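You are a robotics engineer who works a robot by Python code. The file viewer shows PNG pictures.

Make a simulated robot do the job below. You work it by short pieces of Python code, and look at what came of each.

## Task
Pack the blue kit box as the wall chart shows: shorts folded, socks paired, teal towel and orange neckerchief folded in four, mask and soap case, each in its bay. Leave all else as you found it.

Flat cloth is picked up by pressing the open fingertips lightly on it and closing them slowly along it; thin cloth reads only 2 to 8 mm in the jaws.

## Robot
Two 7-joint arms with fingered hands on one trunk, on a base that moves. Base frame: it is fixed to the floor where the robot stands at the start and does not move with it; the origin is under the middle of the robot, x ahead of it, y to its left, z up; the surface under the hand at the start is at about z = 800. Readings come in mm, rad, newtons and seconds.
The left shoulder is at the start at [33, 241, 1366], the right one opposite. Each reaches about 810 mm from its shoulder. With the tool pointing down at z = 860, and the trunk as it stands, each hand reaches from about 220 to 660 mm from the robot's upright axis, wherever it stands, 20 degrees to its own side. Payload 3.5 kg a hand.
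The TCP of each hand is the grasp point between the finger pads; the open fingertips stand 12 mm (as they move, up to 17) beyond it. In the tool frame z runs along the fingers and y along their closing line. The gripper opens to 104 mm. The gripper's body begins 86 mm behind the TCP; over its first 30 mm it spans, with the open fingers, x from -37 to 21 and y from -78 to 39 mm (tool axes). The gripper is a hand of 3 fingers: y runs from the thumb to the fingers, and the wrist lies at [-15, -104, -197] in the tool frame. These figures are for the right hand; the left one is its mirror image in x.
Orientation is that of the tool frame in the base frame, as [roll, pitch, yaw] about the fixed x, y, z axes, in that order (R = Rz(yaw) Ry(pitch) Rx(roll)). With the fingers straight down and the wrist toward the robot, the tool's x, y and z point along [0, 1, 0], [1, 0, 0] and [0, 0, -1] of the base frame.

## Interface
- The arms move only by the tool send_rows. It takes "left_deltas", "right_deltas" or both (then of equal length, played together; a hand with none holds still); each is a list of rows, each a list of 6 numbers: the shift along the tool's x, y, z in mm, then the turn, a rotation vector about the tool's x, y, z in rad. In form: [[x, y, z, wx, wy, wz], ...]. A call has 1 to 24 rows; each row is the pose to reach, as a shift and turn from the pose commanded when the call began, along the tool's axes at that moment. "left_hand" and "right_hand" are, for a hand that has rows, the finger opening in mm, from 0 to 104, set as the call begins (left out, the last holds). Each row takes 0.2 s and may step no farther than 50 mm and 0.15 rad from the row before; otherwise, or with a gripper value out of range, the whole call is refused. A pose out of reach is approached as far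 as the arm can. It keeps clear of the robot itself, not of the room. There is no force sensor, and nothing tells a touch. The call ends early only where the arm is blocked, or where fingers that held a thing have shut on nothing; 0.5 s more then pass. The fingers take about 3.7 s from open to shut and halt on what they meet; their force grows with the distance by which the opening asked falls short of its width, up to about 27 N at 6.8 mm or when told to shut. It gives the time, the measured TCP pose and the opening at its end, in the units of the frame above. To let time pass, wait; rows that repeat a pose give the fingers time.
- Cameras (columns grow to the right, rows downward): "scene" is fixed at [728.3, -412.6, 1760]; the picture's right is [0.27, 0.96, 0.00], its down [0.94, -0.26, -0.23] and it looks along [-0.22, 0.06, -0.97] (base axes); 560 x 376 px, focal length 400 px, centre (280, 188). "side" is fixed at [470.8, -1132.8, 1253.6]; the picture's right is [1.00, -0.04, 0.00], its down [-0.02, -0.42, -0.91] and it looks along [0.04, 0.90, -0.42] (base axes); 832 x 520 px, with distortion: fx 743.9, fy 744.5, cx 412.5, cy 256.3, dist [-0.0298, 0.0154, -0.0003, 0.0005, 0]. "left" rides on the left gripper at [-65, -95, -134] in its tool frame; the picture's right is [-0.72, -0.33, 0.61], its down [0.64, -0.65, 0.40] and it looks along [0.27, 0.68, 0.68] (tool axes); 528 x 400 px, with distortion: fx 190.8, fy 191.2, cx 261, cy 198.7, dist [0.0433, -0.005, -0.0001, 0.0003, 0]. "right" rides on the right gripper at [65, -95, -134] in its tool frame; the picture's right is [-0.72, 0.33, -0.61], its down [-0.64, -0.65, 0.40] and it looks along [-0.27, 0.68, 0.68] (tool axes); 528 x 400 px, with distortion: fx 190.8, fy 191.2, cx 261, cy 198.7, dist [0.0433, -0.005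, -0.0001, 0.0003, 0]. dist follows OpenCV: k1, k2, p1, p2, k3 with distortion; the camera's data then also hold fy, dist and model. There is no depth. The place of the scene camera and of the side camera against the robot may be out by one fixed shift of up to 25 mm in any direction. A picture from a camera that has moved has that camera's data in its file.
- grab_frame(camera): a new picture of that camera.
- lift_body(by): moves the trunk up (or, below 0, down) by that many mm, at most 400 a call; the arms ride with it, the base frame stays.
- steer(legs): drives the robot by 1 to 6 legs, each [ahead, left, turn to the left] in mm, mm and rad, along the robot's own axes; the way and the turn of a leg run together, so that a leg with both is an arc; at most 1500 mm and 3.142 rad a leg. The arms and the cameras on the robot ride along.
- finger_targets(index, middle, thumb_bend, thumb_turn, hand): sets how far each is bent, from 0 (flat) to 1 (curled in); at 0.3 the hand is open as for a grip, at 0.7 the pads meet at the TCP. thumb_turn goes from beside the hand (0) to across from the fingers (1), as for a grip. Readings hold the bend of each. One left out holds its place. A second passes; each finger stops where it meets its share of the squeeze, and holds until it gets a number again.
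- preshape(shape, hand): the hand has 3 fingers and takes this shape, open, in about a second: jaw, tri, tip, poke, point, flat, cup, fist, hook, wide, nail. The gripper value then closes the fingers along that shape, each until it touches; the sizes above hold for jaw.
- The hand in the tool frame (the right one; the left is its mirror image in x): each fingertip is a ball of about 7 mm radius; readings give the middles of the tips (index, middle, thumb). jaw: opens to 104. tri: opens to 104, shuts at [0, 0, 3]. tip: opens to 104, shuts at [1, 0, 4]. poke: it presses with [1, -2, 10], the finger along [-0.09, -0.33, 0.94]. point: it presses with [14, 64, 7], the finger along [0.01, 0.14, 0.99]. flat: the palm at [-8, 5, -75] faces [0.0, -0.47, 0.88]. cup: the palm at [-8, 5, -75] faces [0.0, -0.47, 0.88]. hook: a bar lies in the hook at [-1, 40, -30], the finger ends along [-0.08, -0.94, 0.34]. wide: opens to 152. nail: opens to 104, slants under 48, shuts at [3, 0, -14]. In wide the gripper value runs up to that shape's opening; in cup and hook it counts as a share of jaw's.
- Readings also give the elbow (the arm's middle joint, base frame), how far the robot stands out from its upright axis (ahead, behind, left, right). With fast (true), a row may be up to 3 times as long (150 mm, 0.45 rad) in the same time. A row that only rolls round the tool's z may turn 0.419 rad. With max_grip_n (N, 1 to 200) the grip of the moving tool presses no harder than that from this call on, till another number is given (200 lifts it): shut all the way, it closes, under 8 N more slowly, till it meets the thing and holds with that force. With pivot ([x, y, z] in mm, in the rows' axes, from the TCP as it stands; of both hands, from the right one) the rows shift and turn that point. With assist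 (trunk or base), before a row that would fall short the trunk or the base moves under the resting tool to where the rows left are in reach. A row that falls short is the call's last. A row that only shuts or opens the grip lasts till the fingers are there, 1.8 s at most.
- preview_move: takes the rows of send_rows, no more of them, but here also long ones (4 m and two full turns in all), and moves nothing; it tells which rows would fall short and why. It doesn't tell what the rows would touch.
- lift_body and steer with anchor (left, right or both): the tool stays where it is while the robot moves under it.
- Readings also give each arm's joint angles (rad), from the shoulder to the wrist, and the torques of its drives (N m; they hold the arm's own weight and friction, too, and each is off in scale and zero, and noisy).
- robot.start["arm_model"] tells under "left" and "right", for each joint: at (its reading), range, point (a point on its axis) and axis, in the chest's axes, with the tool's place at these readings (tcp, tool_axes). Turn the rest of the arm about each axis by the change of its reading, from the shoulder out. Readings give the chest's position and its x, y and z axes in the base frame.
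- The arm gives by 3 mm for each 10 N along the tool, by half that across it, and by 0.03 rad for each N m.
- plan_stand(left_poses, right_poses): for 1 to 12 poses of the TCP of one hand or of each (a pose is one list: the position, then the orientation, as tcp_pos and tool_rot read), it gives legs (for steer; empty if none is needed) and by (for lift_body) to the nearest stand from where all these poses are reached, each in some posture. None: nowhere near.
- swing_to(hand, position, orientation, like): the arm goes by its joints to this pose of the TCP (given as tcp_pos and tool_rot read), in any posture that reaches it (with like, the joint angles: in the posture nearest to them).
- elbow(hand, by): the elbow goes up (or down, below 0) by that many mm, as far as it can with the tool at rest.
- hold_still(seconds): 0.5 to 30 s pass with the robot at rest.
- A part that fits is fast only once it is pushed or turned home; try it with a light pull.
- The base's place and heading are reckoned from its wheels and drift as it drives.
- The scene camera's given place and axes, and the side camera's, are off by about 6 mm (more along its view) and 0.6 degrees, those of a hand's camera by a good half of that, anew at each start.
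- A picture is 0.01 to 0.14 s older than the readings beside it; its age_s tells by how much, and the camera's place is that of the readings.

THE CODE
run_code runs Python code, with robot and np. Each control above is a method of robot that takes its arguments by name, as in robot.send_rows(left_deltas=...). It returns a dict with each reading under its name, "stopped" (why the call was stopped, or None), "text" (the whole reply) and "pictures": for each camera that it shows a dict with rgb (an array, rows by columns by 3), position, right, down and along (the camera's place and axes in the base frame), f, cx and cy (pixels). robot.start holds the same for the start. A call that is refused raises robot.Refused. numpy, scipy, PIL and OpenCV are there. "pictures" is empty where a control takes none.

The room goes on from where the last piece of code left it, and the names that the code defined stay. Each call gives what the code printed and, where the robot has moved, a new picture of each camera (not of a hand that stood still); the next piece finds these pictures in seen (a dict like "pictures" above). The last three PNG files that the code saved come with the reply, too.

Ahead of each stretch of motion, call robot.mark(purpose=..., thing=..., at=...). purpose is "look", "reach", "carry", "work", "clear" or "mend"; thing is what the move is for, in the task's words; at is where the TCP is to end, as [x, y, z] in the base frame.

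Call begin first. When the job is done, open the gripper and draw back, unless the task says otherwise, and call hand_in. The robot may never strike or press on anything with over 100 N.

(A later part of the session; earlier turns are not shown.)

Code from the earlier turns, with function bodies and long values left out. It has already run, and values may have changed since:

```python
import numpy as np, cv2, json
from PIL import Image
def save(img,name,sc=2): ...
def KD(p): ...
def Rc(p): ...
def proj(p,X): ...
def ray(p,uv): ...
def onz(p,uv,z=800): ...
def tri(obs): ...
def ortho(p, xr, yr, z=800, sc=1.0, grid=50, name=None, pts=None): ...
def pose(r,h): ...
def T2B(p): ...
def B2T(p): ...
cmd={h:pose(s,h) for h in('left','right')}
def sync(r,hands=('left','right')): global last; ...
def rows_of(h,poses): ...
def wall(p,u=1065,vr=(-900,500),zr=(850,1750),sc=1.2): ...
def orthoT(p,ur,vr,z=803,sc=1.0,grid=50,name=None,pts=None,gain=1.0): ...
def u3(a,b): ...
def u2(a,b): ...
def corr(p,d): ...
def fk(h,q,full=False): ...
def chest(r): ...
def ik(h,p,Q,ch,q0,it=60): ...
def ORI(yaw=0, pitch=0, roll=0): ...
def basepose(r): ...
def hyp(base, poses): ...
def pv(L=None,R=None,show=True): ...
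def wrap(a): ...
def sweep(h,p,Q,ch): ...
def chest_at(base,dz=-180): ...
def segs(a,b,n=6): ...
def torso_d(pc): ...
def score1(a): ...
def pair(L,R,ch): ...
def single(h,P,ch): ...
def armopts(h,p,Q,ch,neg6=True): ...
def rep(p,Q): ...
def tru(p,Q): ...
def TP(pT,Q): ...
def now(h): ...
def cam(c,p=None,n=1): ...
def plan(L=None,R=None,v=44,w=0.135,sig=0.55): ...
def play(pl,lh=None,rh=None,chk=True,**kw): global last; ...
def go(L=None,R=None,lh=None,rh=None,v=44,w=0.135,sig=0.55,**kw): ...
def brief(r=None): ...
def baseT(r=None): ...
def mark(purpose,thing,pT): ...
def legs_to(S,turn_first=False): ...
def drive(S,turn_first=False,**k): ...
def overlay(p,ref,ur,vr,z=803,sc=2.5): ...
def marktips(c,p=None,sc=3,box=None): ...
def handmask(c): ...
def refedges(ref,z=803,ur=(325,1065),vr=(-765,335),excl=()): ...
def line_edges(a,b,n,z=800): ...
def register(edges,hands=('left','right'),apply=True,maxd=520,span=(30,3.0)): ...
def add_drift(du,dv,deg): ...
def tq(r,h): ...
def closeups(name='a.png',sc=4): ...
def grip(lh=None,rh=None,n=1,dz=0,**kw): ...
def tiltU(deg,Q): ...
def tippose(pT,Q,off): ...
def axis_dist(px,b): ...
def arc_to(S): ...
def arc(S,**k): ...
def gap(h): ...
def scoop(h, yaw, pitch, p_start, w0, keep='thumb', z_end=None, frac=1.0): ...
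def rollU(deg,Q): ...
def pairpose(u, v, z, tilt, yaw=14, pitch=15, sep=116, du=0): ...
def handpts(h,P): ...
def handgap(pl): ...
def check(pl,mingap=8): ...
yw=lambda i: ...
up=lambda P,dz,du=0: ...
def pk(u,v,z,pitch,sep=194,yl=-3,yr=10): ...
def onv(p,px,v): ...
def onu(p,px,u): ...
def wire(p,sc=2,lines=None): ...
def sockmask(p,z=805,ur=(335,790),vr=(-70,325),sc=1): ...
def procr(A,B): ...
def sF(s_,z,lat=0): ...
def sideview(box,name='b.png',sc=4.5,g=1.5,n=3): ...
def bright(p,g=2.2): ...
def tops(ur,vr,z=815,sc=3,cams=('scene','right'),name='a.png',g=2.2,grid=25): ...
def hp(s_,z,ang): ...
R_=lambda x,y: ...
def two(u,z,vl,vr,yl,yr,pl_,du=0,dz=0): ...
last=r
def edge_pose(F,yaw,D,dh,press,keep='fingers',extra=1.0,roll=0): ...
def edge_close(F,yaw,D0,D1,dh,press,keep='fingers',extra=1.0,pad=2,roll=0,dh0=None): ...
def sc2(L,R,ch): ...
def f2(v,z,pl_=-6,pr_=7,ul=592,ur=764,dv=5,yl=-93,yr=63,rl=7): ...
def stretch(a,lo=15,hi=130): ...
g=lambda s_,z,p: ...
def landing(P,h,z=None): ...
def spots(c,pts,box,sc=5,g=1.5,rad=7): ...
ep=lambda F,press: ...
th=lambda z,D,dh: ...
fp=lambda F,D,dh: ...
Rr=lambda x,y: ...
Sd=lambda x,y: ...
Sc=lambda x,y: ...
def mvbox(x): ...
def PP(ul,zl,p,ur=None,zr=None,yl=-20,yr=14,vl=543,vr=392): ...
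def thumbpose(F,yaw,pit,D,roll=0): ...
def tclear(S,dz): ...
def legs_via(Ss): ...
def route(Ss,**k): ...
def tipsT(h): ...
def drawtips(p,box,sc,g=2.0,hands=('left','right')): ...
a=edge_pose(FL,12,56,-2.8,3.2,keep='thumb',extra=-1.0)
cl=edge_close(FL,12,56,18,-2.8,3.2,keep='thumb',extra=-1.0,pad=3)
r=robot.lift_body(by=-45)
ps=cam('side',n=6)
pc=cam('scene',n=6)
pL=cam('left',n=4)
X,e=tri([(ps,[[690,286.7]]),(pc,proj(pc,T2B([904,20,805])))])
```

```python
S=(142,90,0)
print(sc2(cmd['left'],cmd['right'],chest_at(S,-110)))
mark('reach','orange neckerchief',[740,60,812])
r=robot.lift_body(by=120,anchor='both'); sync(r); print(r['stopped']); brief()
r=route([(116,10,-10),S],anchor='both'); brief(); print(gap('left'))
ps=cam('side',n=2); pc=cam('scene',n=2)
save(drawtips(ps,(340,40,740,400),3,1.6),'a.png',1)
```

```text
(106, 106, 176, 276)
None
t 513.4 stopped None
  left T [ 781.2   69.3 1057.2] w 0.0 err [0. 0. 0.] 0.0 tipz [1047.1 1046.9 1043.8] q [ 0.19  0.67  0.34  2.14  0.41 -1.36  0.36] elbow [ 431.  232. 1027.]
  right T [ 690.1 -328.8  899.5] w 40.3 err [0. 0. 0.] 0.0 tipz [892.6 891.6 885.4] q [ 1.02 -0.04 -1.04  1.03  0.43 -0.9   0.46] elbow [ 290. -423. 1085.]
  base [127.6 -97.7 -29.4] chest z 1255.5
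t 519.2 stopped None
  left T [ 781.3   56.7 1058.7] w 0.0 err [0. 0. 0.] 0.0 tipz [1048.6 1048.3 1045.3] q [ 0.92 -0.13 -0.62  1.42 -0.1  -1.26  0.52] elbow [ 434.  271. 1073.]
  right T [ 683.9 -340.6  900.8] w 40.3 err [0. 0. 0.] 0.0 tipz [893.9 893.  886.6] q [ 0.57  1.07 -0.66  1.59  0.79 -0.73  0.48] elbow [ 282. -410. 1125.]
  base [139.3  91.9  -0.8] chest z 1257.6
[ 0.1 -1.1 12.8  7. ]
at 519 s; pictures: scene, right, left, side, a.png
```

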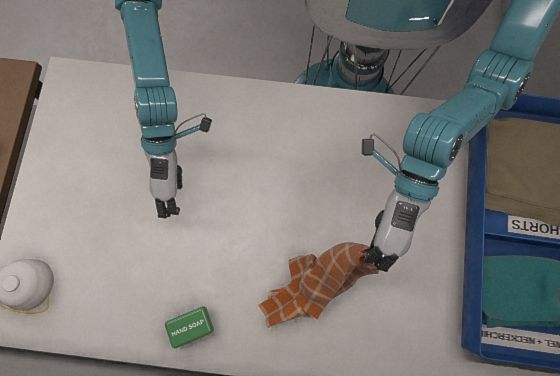

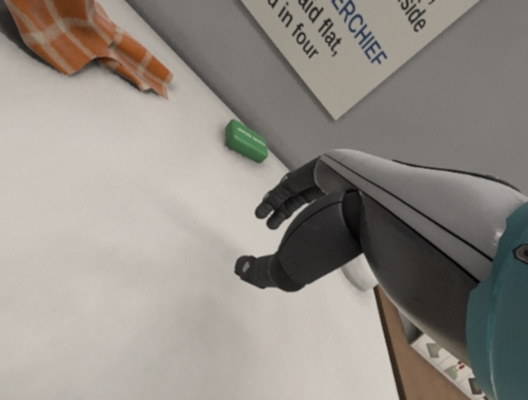

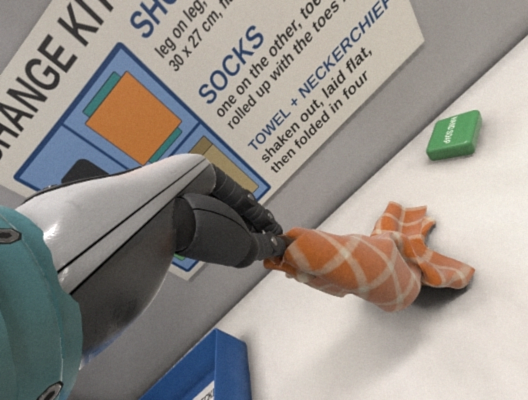

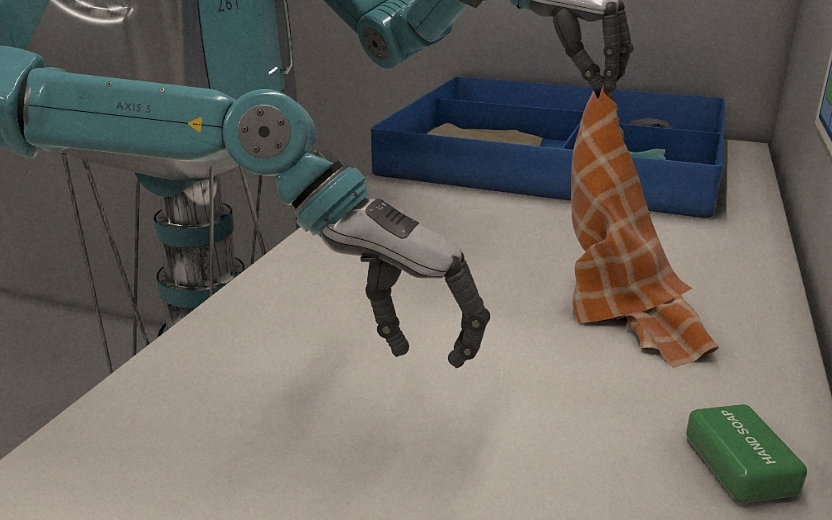

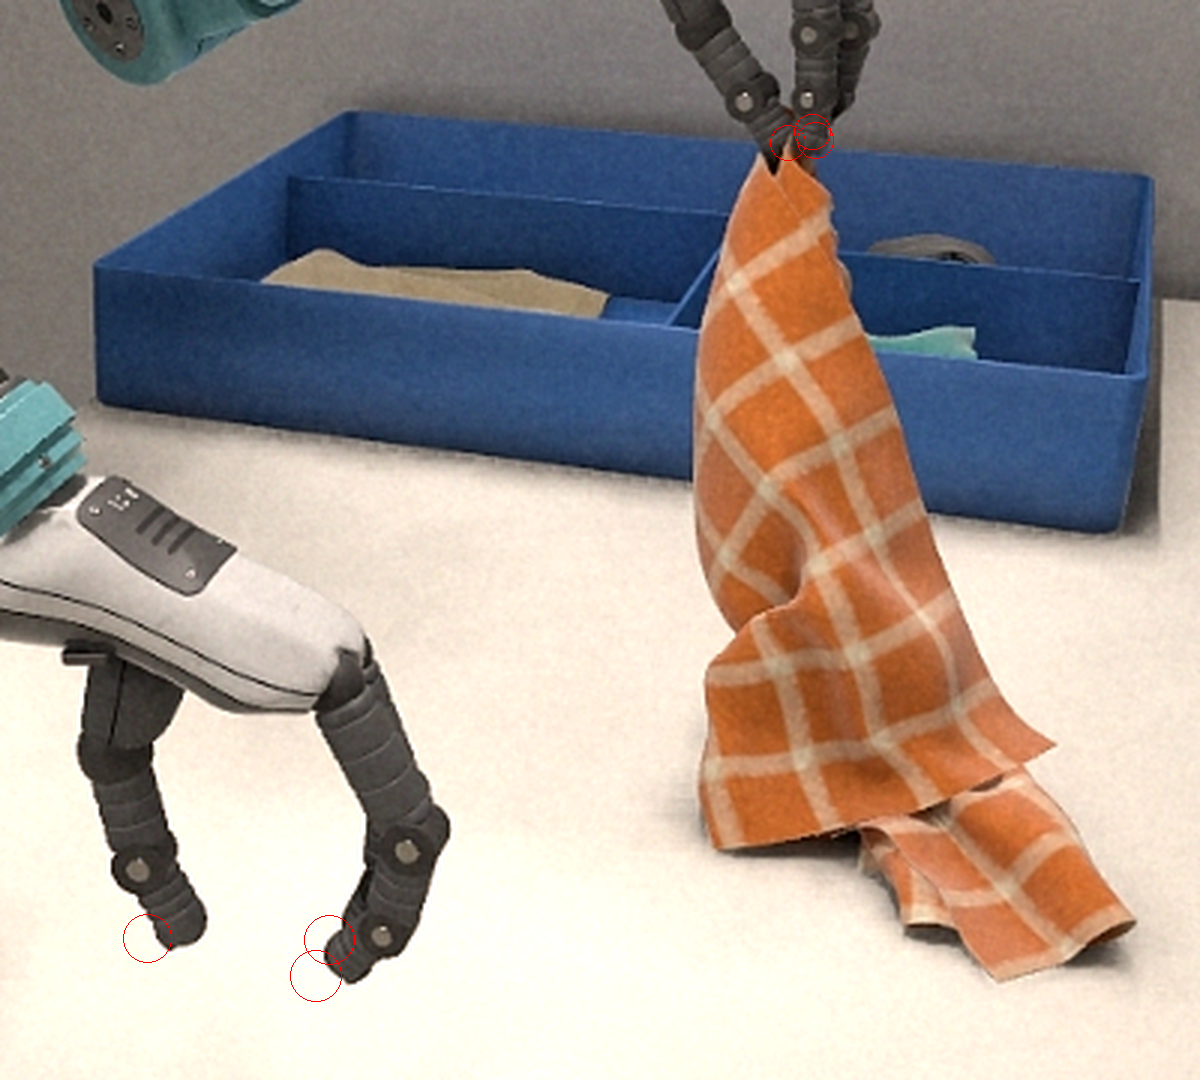

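```python
add_drift(-0.7,2.4,0.9); print(baseT().round(1),now('left')[0].round(1),now('right')[0].round(1))
Lw=[TP([700,110,1015],ORI(-18,18)),TP([540,185,965],ORI(-30,12))]
Rw=[TP([680,-260,915],ORI(8,6)),TP([665,-150,920],ORI(15,4))]
ch=chest_at(baseT(),-110); print([sc2(l,r,ch) for l,r in zip(Lw,Rw)])
pl=plan(L=Lw,R=Rw,v=[22,24]); print(handgap(pl).round(),check(pl))
mark('carry','orange neckerchief',[540,185,965])
play(pl); brief(); print(gap('left'))
tops((500,900),(-150,250),z=805,sc=2.2,cams=('scene','right'),name='a.png',g=1.5)
sideview((400,90,740,360),'b.png',sc=4,g=1.7)
```

```text
[138.6  94.3   0.1] [ 781.1   69.2 1058.7] [ 690.  -329.6  900.8]
[(125, 125, 154, 259), (21, 21, 125, 241)]
[283. 279. 275. 271. 270. 269. 270. 272. 271. 263. 257. 251. 247. 246.] True
t 522.9 stopped None
  left T [540.4 184.6 964.9] w 0.0 err [ 0.4 -0.4 -0.1] 0.004 tipz [955.3 954.4 952.2] q [ 0.45  0.64 -0.76  2.39  0.34 -1.34  0.58] elbow [ 304.  496. 1025.]
  right T [ 664.8 -150.3  919.5] w 40.3 err [-0.2 -0.3 -0.5] 0.003 tipz [910.8 909.7 907.2] q [ 0.68  0.85 -0.77  1.87  0.65 -1.06  0.54] elbow [ 331. -362. 1090.]
  base [138.5  94.4   0.1] chest z 1257.4
[-1.  -0.5 12.1  6.6]
at 523 s; pictures: scene, right, left, side, a.png, b.png
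```

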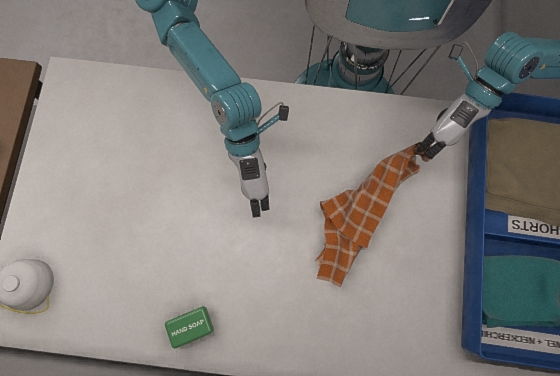

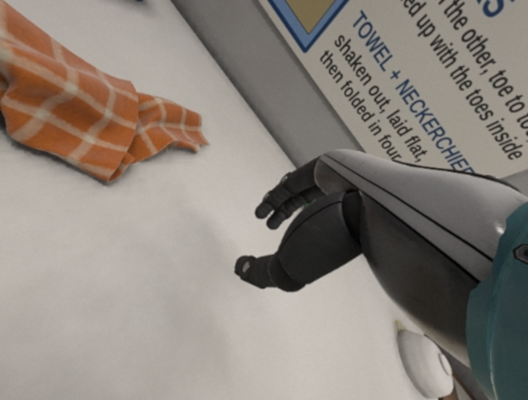

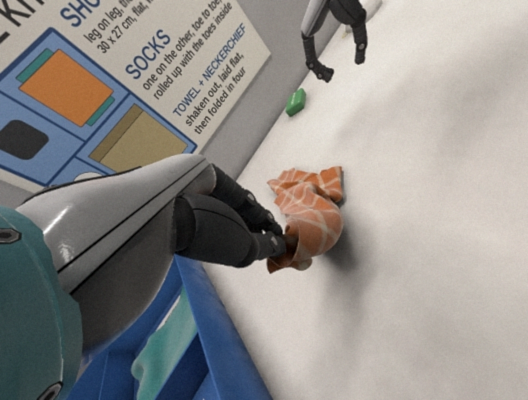

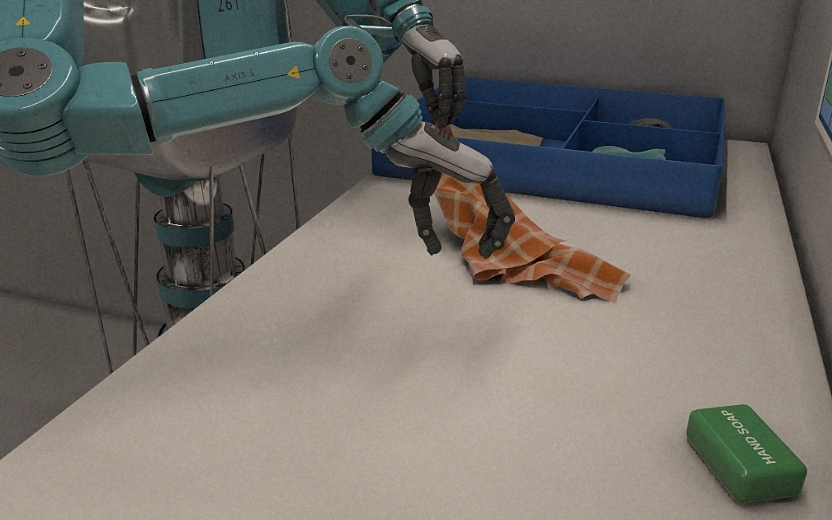

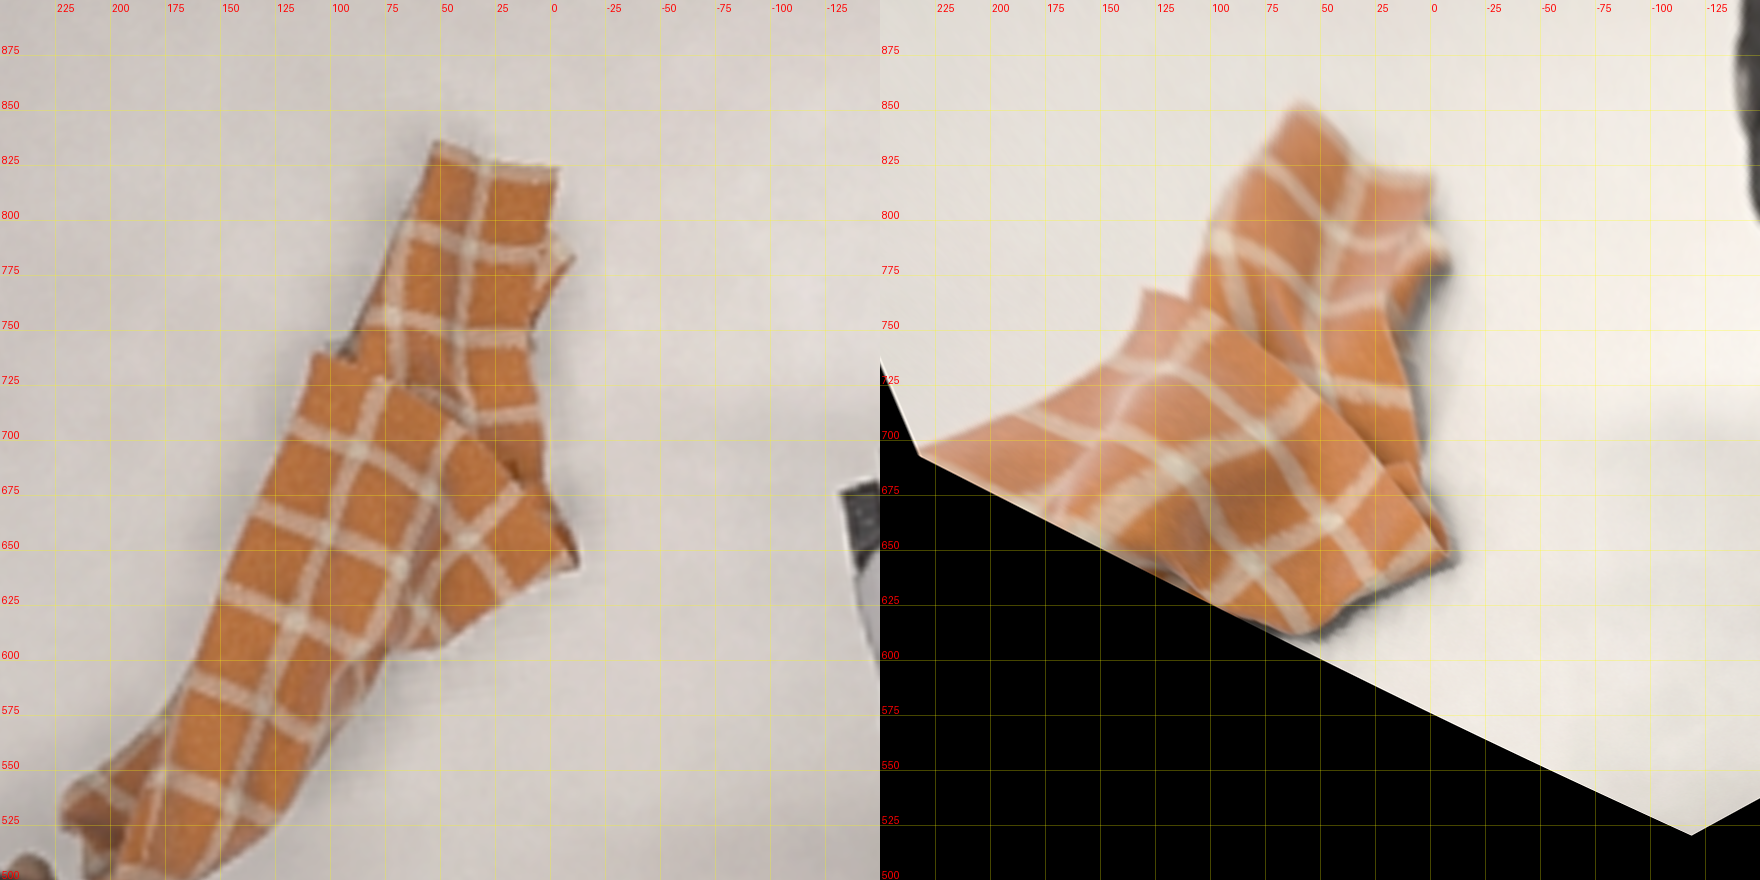

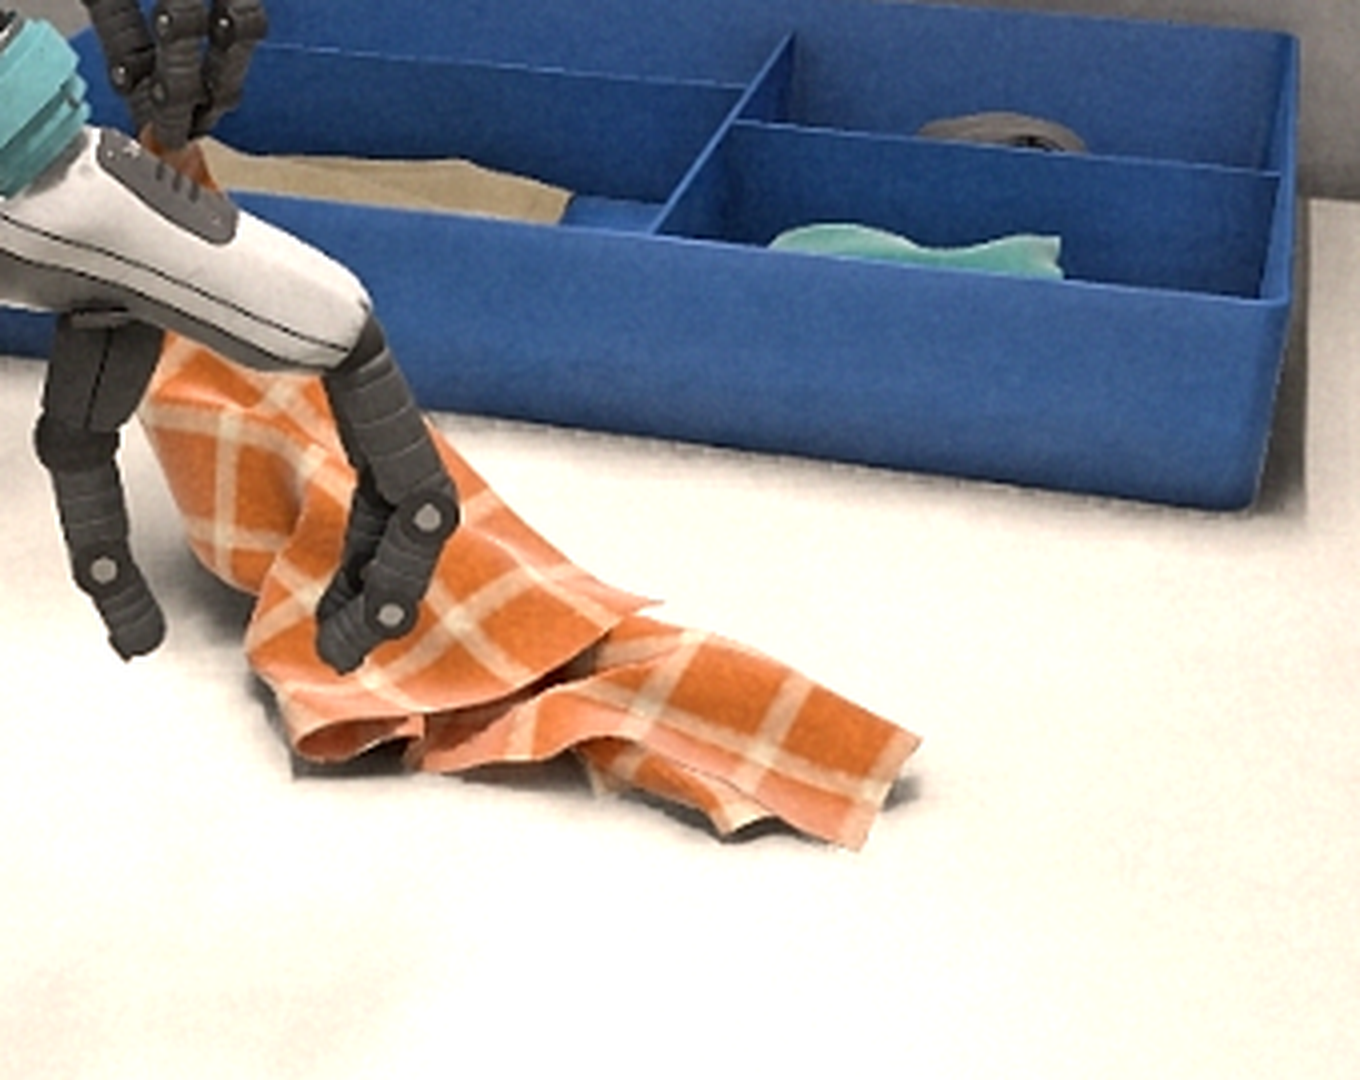

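```python
ps=cam('side',n=6); pc=cam('scene',n=8); pL=cam('left',n=4); pr=cam('right',n=4)
Sd=lambda x,y:[[400+(x+.5)/4-.5,90+(y+.5)/4-.5]]
oz=lambda p,u,v: proj(p,T2B([u,v,805]))
for n,a,b,c in [('K3',(662,602),(739,107),(768,131)),('stripe1',(615,622),(727,78),(759,104)),('edge s1',(575,577),(707,117),(736,147)),('tail',(690,636),(757,80),(795,97))]:
    X,e=tri([(ps,Sd(*a)),(pc,oz(pc,*b)),(pr,oz(pr,*c))]); print(n,B2T(X).round(),e)
save(np.clip(pc['rgb'][195:295,305:405]*1.8,0,255).astype(np.uint8),'a.png',9)
save(np.clip(pL['rgb'][150:285,245:365]*1.5,0,255).astype(np.uint8),'b.png',7)
```

```text
K3 [742. 102. 831.] [1.2, 0.6, 1.4]
stripe1 [731.  74. 834.] [1.8, 1.0, 2.4]
edge s1 [711. 111. 833.] [2.5, 0.6, 2.9]
tail [760.  71. 835.] [3.8, 3.3, 3.9]
at 523 s; pictures: a.png, b.png
```

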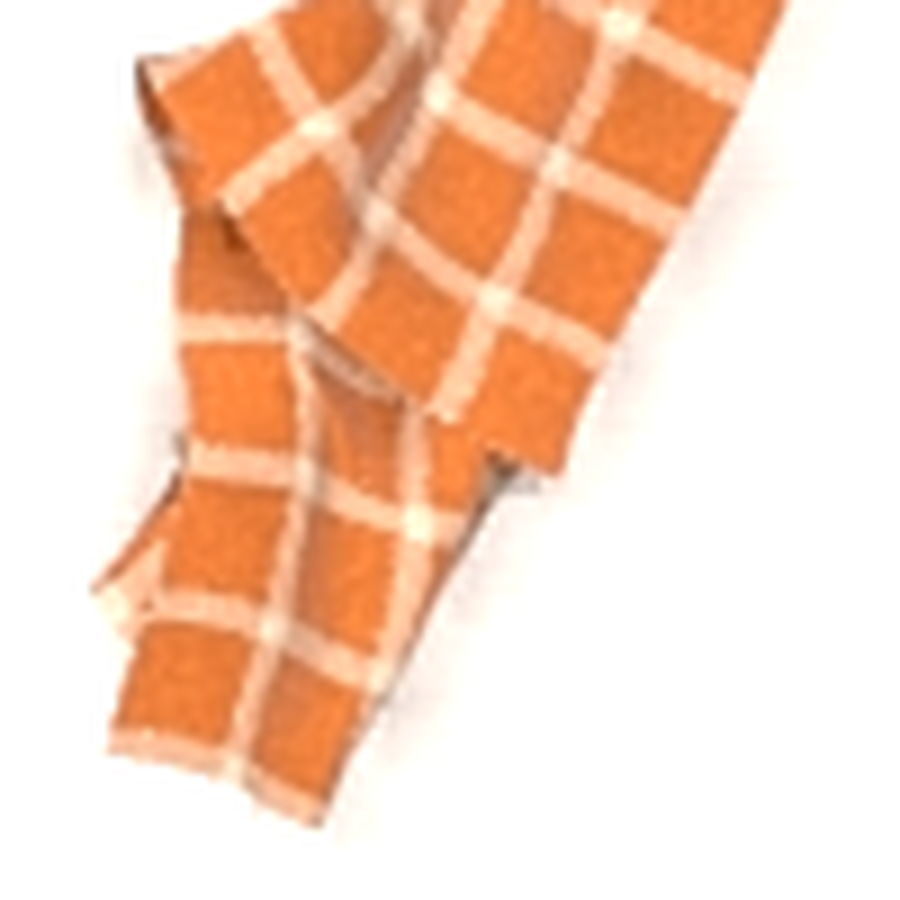

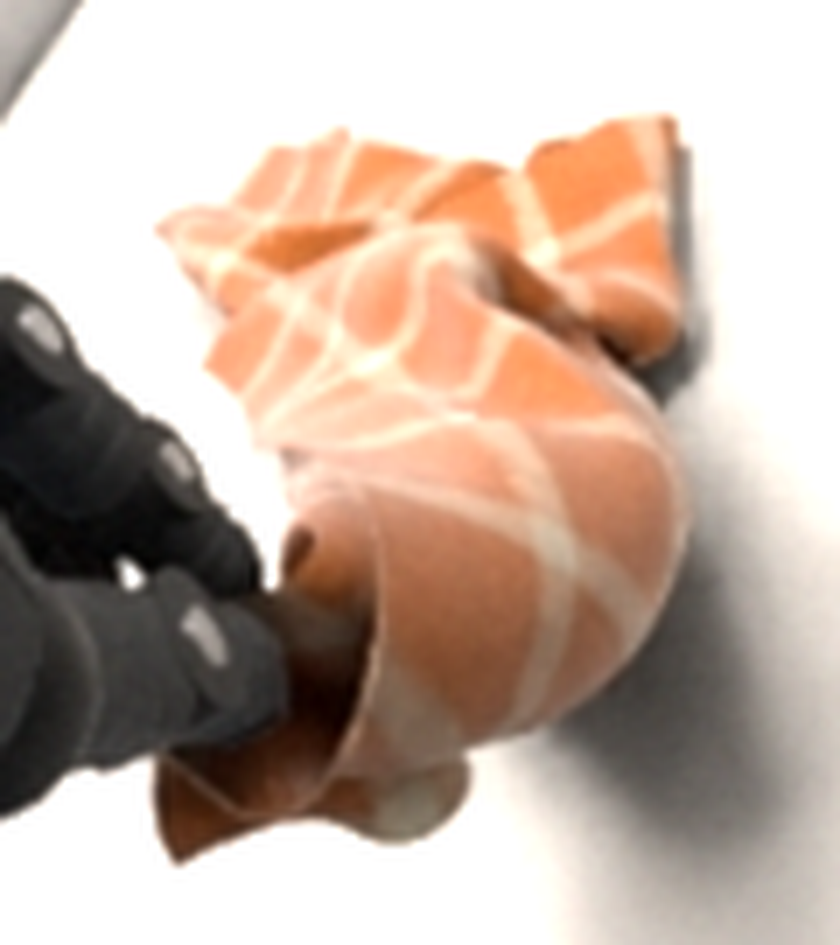

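```python
def tippose(Fm,Th,yaw,roll=0):
    Fm=np.array(Fm,float);Th=np.array(Th,float); D=np.linalg.norm(Fm-Th); pit=np.degrees(np.arcsin((Fm[2]-Th[2])/D))
    Q=ORI(yaw,pit,roll); return TP((Fm+Th)/2-B2T(Q.apply([0,0,3.4])),Q)
def sc_(yaw,s,z,c=(723,107)): return [c[0]+s*np.cos(np.radians(yaw)),c[1]+s*np.sin(np.radians(yaw)),z]
for S in [baseT(),(136,94,8),(134,94,14)]:
    ch=chest_at(S,-110)
    for yaw in (45,60):
        P=[tippose(sc_(yaw,22,822),sc_(yaw,-30,843),yaw),tippose(sc_(yaw,-4,821),sc_(yaw,-44,842),yaw),tippose(sc_(yaw,-20,846),sc_(yaw,-38,844),yaw)]
        print(np.round(S),yaw,[sc2(cmd['left'],p,ch) for p in P])
```

```text
[139.  94.   0.] 45 [(False, True), (False, True), (21, 21, 112, 85)]
[139.  94.   0.] 60 [(False, True), (False, True), (21, 21, 110, 123)]
[136  94   8] 45 [(40, 46, 40, 71), (33, 46, 33, 70), (46, 46, 132, 85)]
[136  94   8] 60 [(21, 46, 21, 80), (15, 46, 15, 80), (46, 46, 131, 123)]
[134  94  14] 45 [(66, 66, 107, 71), (66, 66, 101, 70), (66, 66, 143, 85)]
[134  94  14] 60 [(66, 66, 89, 80), (66, 66, 84, 80), (66, 66, 143, 123)]
at 523 s; pictures: none, as the robot has not moved
```

```python
PL_=now('left')[0].copy()
mark('reach','orange neckerchief',[708,82,848])
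r=route([(134,94,12)],anchor='left'); d=PL_-now('left')[0]; print('left reading shift',d.round(1)); 
b=baseT(); rel=PL_[:2]-b[:2]; dth=np.degrees((rel[0]*d[1]-rel[1]*d[0])/rel.dot(rel)); print('dth',dth)
add_drift(0,0,dth); brief()
yaw=55
P0=tippose(sc_(yaw,24,822),sc_(yaw,-29,843),yaw)
go(R=[TP([712,50,915],ORI(42,-12)),up(P0,26)],rh=43,v=[26,16]); brief()
pts=[t for t in landing(P0,'right')]
ps=cam('side',n=3); pr=cam('right',n=3); pc=cam('scene',n=3)
save(np.hstack([spots('right',pts,(130,110,330,330),4,1.4),np.clip(np.array(Image.fromarray(cam('left',n=2)['rgb'][130:250,250:370]).resize((880,880),Image.LANCZOS))*1.4,0,255).astype(np.uint8)]),'a.png',1)
save(drawtips(ps,(470,170,650,310),7,1.7),'b.png',1)
```

```text
left reading shift [-0.2  2.5  0.1]
dth 0.34655535656834535
t 525.1 stopped None
  left T [539.7 184.9 964.9] w 0.0 err [0. 0. 0.] 0.0 tipz [955.3 954.4 952.2] q [ 0.62  0.44 -0.9   2.2   0.41 -1.3   0.44] elbow [ 272.  475. 1021.]
  right T [699.1 -37.6 919.8] w 40.3 err [0. 0. 0.] 0.0 tipz [911.1 910.  907.5] q [ 0.68  0.85 -0.77  1.87  0.65 -1.06  0.54] elbow [ 416. -314. 1090.]
  base [137.5  92.1  11.9] chest z 1257.9
t 527.5 stopped None
  left T [540.  184.8 964.8] w 0.0 err [ 0.3 -0.1 -0.1] 0.0 tipz [955.2 954.3 952.1] q [ 0.62  0.44 -0.9   2.2   0.41 -1.3   0.44] elbow [ 272.  474. 1020.]
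  right T [722.6 106.1 861.9] w 42.9 err [0.3 0.1 0.2] 0.004 tipz [840.2 840.2 862.6] q [ 1.13  0.15 -1.03  0.83  0.95 -1.26 -0.21] elbow [ 506.  -98. 1116.]
  base [137.5  92.1  11.9] chest z 1257.9
at 528 s; pictures: scene, right, side, a.png, b.png
```

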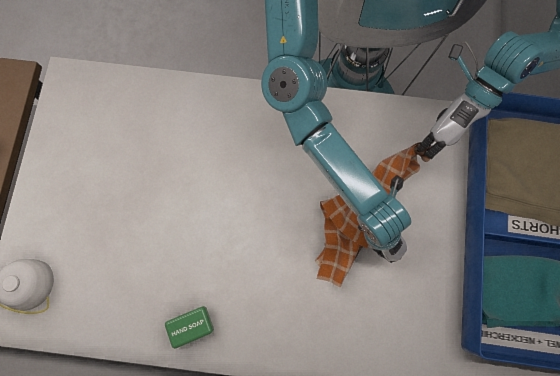

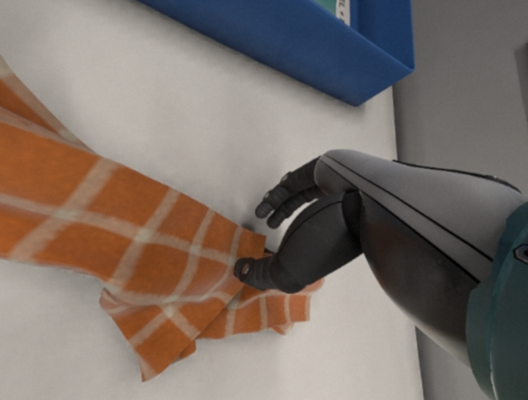

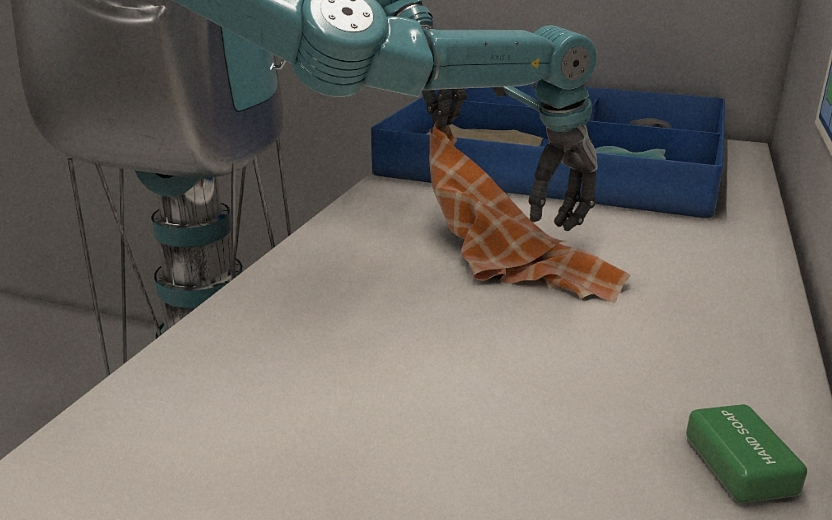

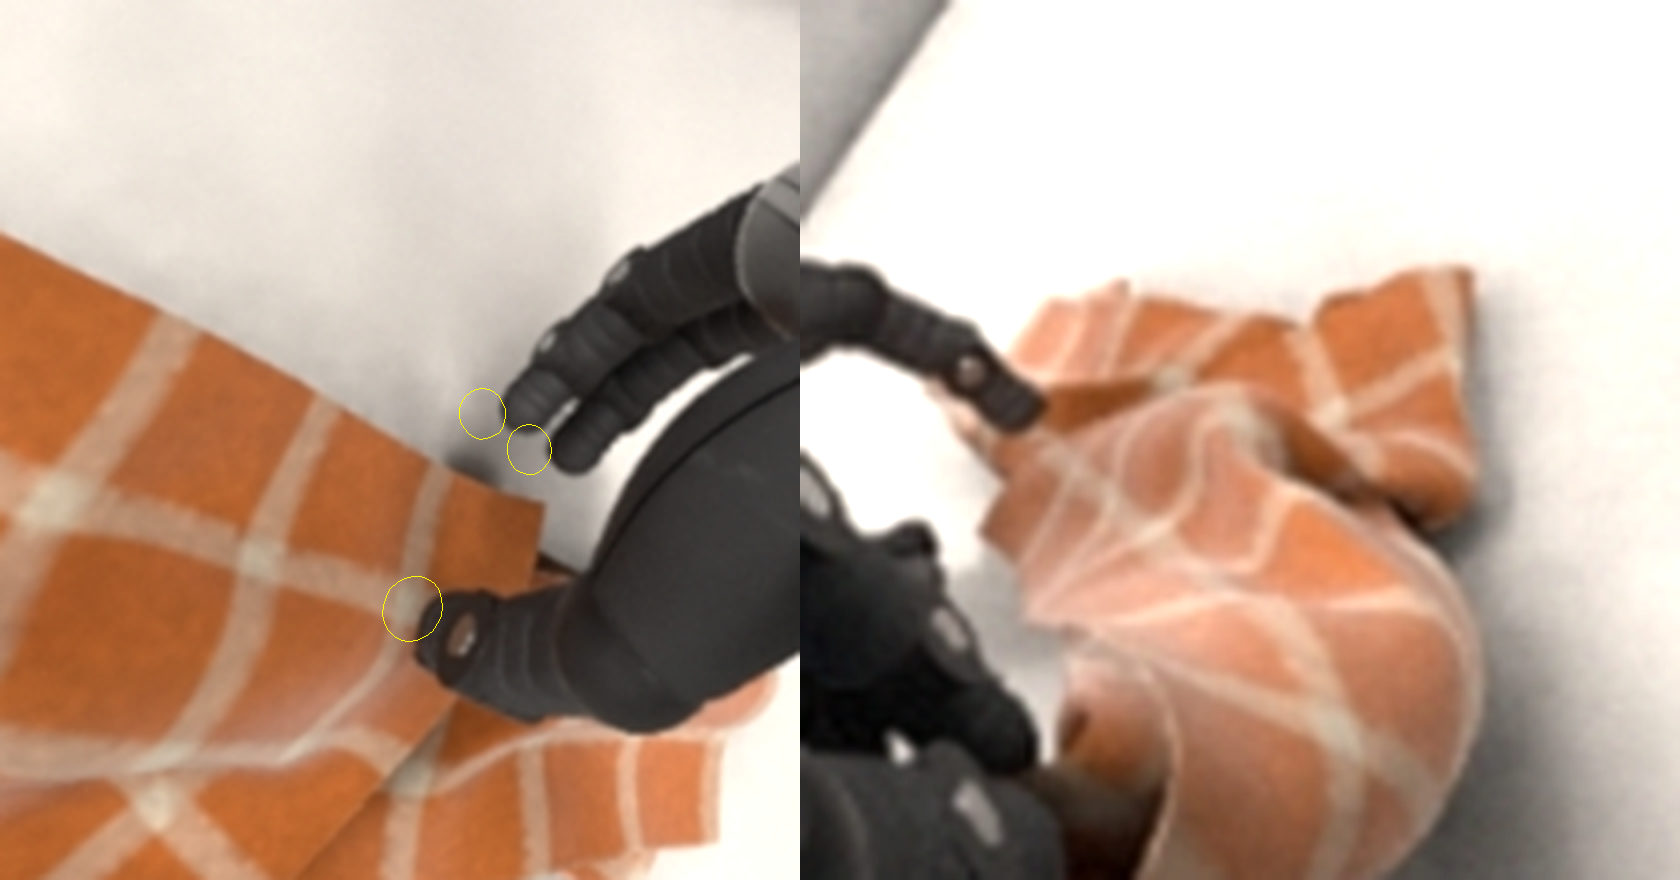

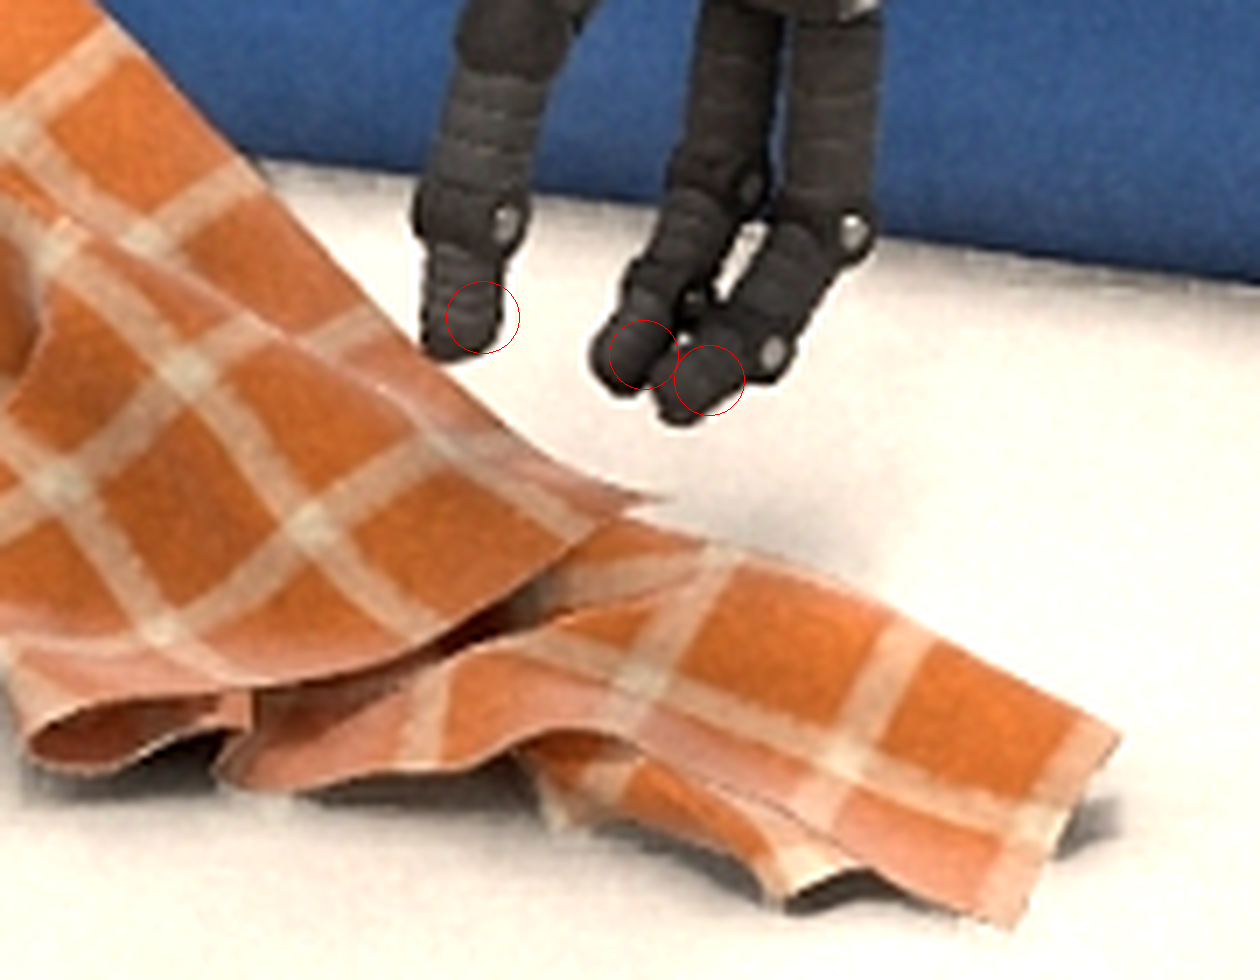

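```python
add_drift(-4,-2,0)
P0=tippose(sc_(yaw,24,821),sc_(yaw,-29,842),yaw)
P1=tippose(sc_(yaw,-9,819),sc_(yaw,-50,841),yaw)
print(check(plan(R=[P0,P1])))
go(R=[P0,P1],rh=33,v=[10,8],sig=0.35); brief(); print(tipsT('right').round())
ps=cam('side',n=3); pr=cam('right',n=3)
save(np.hstack([np.clip(np.array(Image.fromarray(pr['rgb'][150:310,170:330]).resize((880,880),Image.LANCZOS))*1.4,0,255).astype(np.uint8),np.clip(np.array(Image.fromarray(cam('left',n=2)['rgb'][130:250,250:370]).resize((880,880),Image.LANCZOS))*1.4,0,255).astype(np.uint8)]),'a.png',1)
save(drawtips(ps,(490,190,630,300),8,1.7),'b.png',1)
```

```text
True
t 529.9 stopped None
  left T [535.9 182.9 964.8] w 0.0 err [ 0.2 -0.  -0.1] 0.0 tipz [955.2 954.3 952.1] q [ 0.62  0.44 -0.9   2.2   0.41 -1.3   0.44] elbow [ 268.  473. 1020.]
  right T [706.8  84.8 833.2] w 33.0 err [-0.2  0.7  0.2] 0.0 tipz [811.7 811.9 834.4] q [ 1.13  0.1  -1.05  0.69  0.93 -1.28 -0.26] elbow [ 498.  -83. 1115.]
  base [133.5  90.1  11.9] chest z 1257.9
[[712. 103. 819.]
 [725.  93. 819.]
 [694.  66. 841.]]
at 530 s; pictures: scene, right, side, a.png, b.png
```

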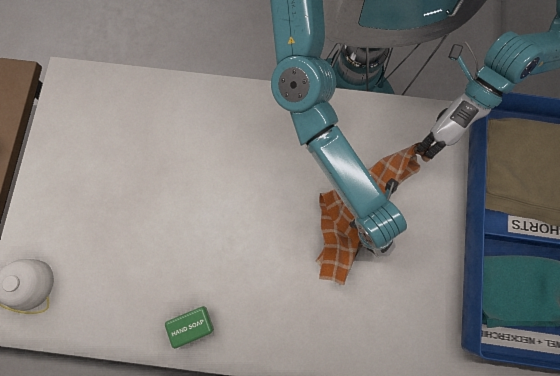

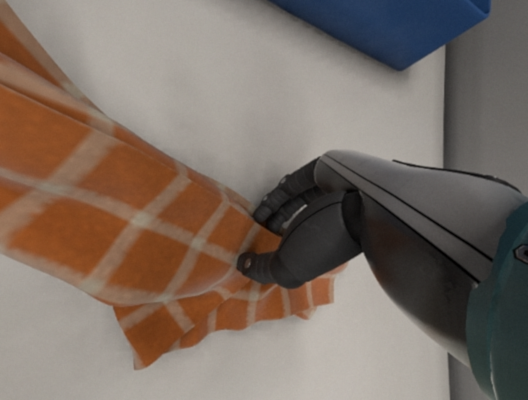

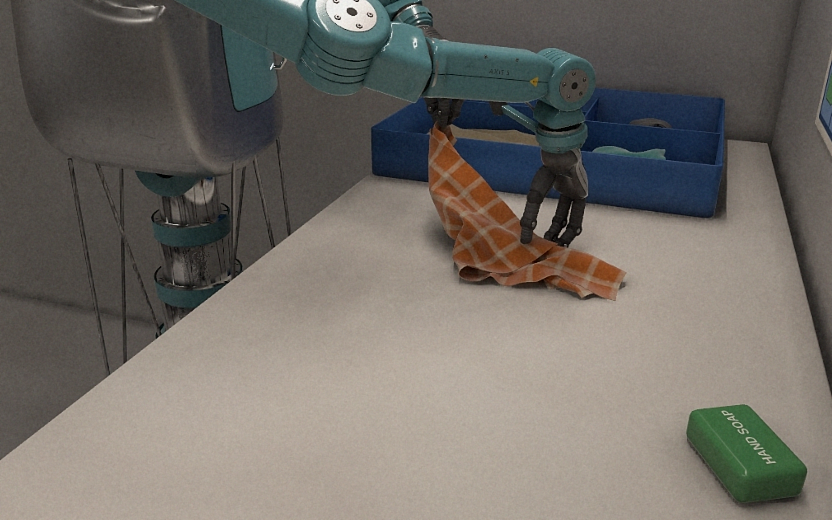

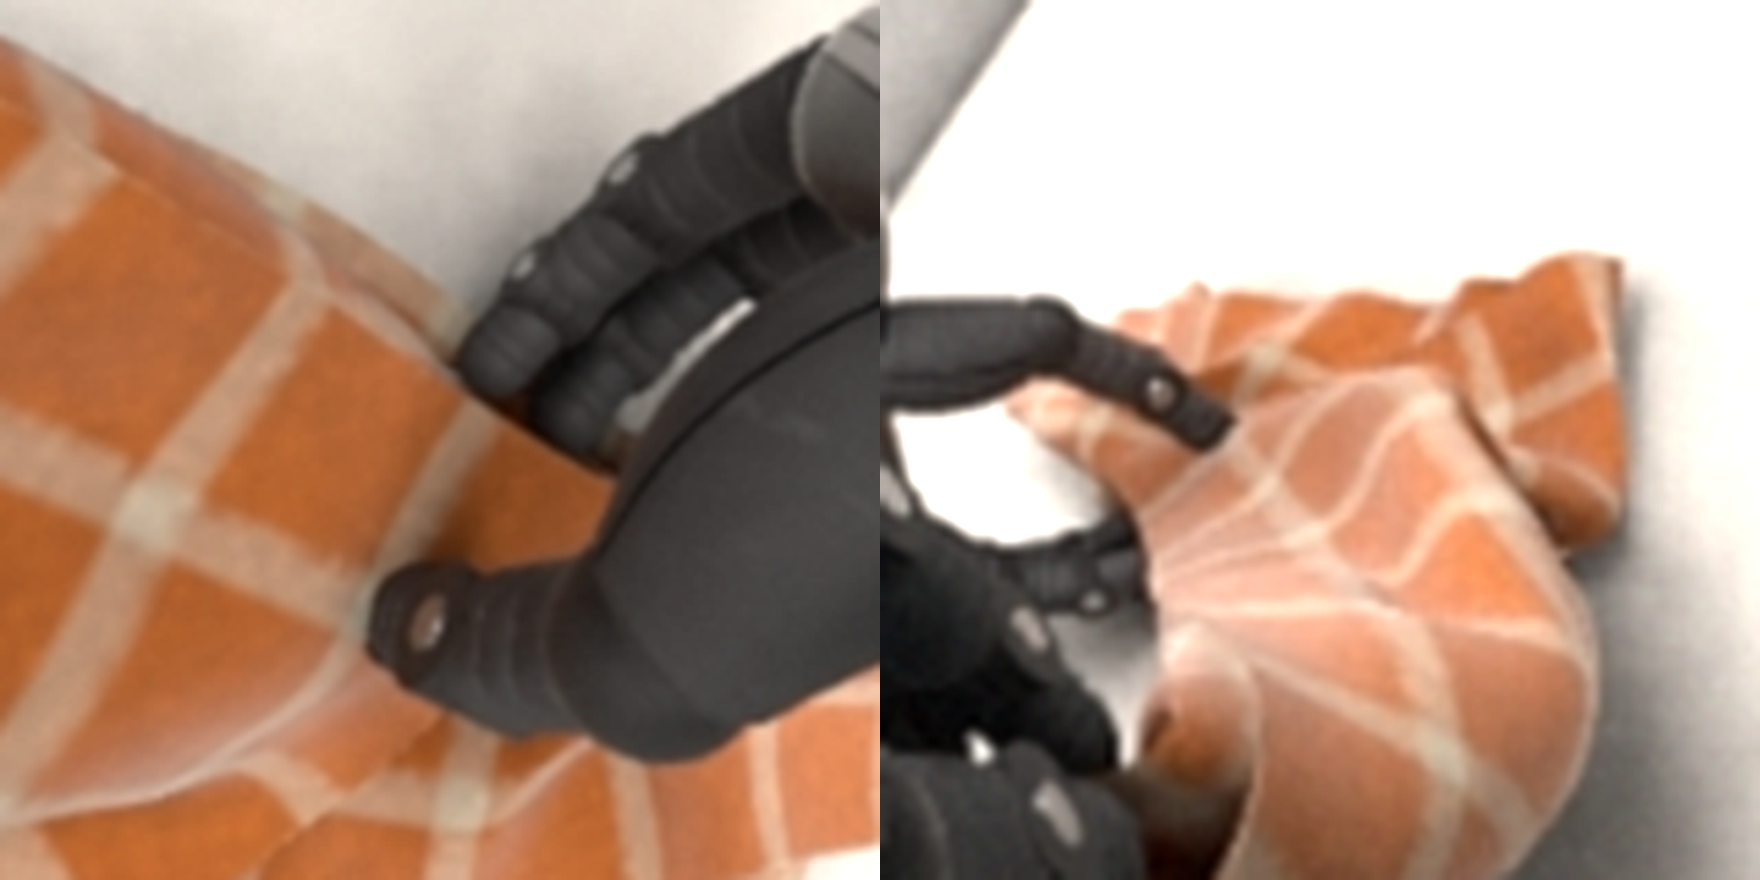

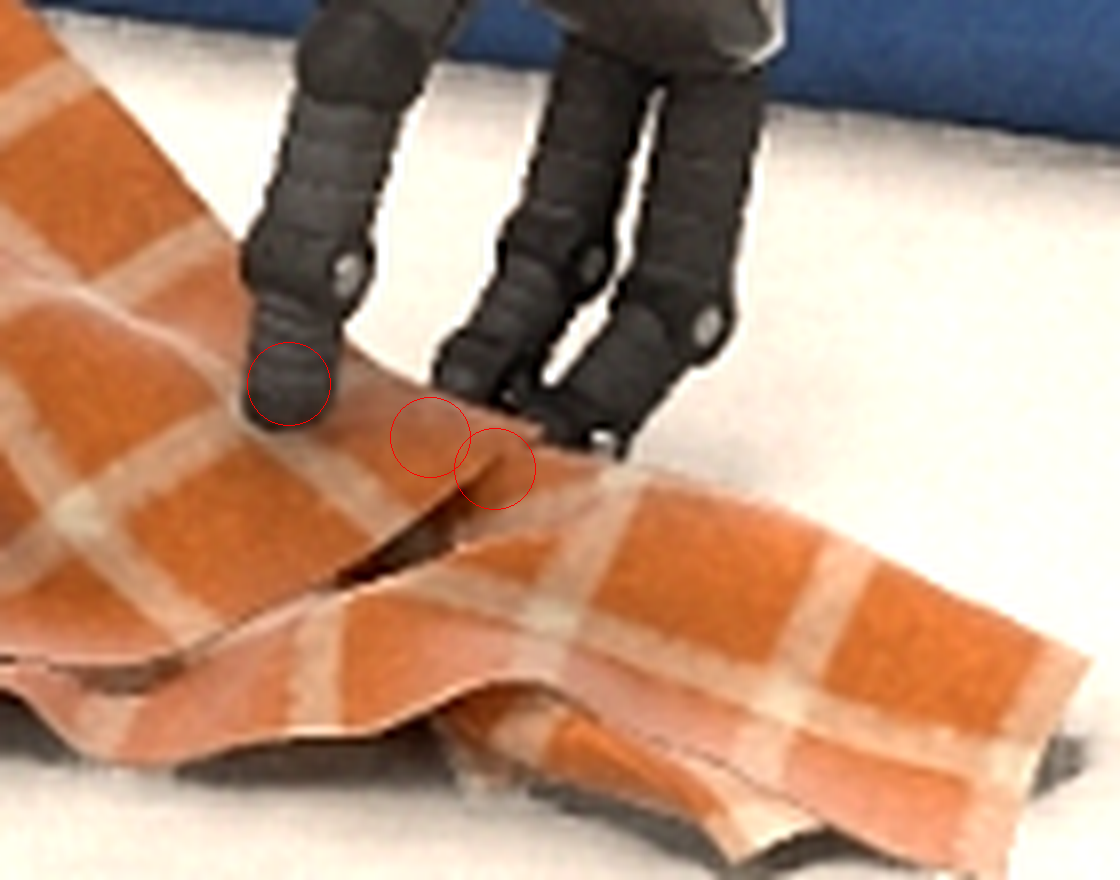

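```python
A=[((-9,819),(-48,838)),((-10,820),(-44,837)),((-11,821.5),(-40,836.5)),((-12,823),(-37,836)),((-12,823),(-37,836))]
rows=[tippose(sc_(yaw,*f),sc_(yaw,*t),yaw) for f,t in A]
play({'right':rows},rh=14); brief(); print(tipsT('right').round())
def look2(box=(490,190,630,300)):
    ps=cam('side',n=3); pr=cam('right',n=3)
    save(np.hstack([np.clip(np.array(Image.fromarray(pr['rgb'][150:310,170:330]).resize((880,880),Image.LANCZOS))*1.4,0,255).astype(np.uint8),np.clip(np.array(Image.fromarray(cam('left',n=2)['rgb'][130:250,250:370]).resize((880,880),Image.LANCZOS))*1.4,0,255).astype(np.uint8)]),'a.png',1)
    save(drawtips(ps,box,8,1.7),'b.png',1)
look2()
```

```text
t 531.4 stopped None
  left T [536.  182.8 964.8] w 0.0 err [ 0.3 -0.1 -0.1] 0.0 tipz [955.2 954.3 952.1] q [ 0.62  0.44 -0.9   2.2   0.41 -1.3   0.44] elbow [ 268.  473. 1020.]
  right T [710.3  88.9 832.9] w 10.2 err [0.5 0.6 0.4] 0.0 tipz [820.7 819.7 829.3] q [ 1.13  0.08 -1.04  0.66  0.94 -1.26 -0.27] elbow [ 498.  -79. 1117.]
  base [133.5  90.1  11.9] chest z 1257.9
[[708.  96. 828.]
 [724.  90. 827.]
 [707.  85. 836.]]
at 532 s; pictures: scene, right, side, a.png, b.png
```

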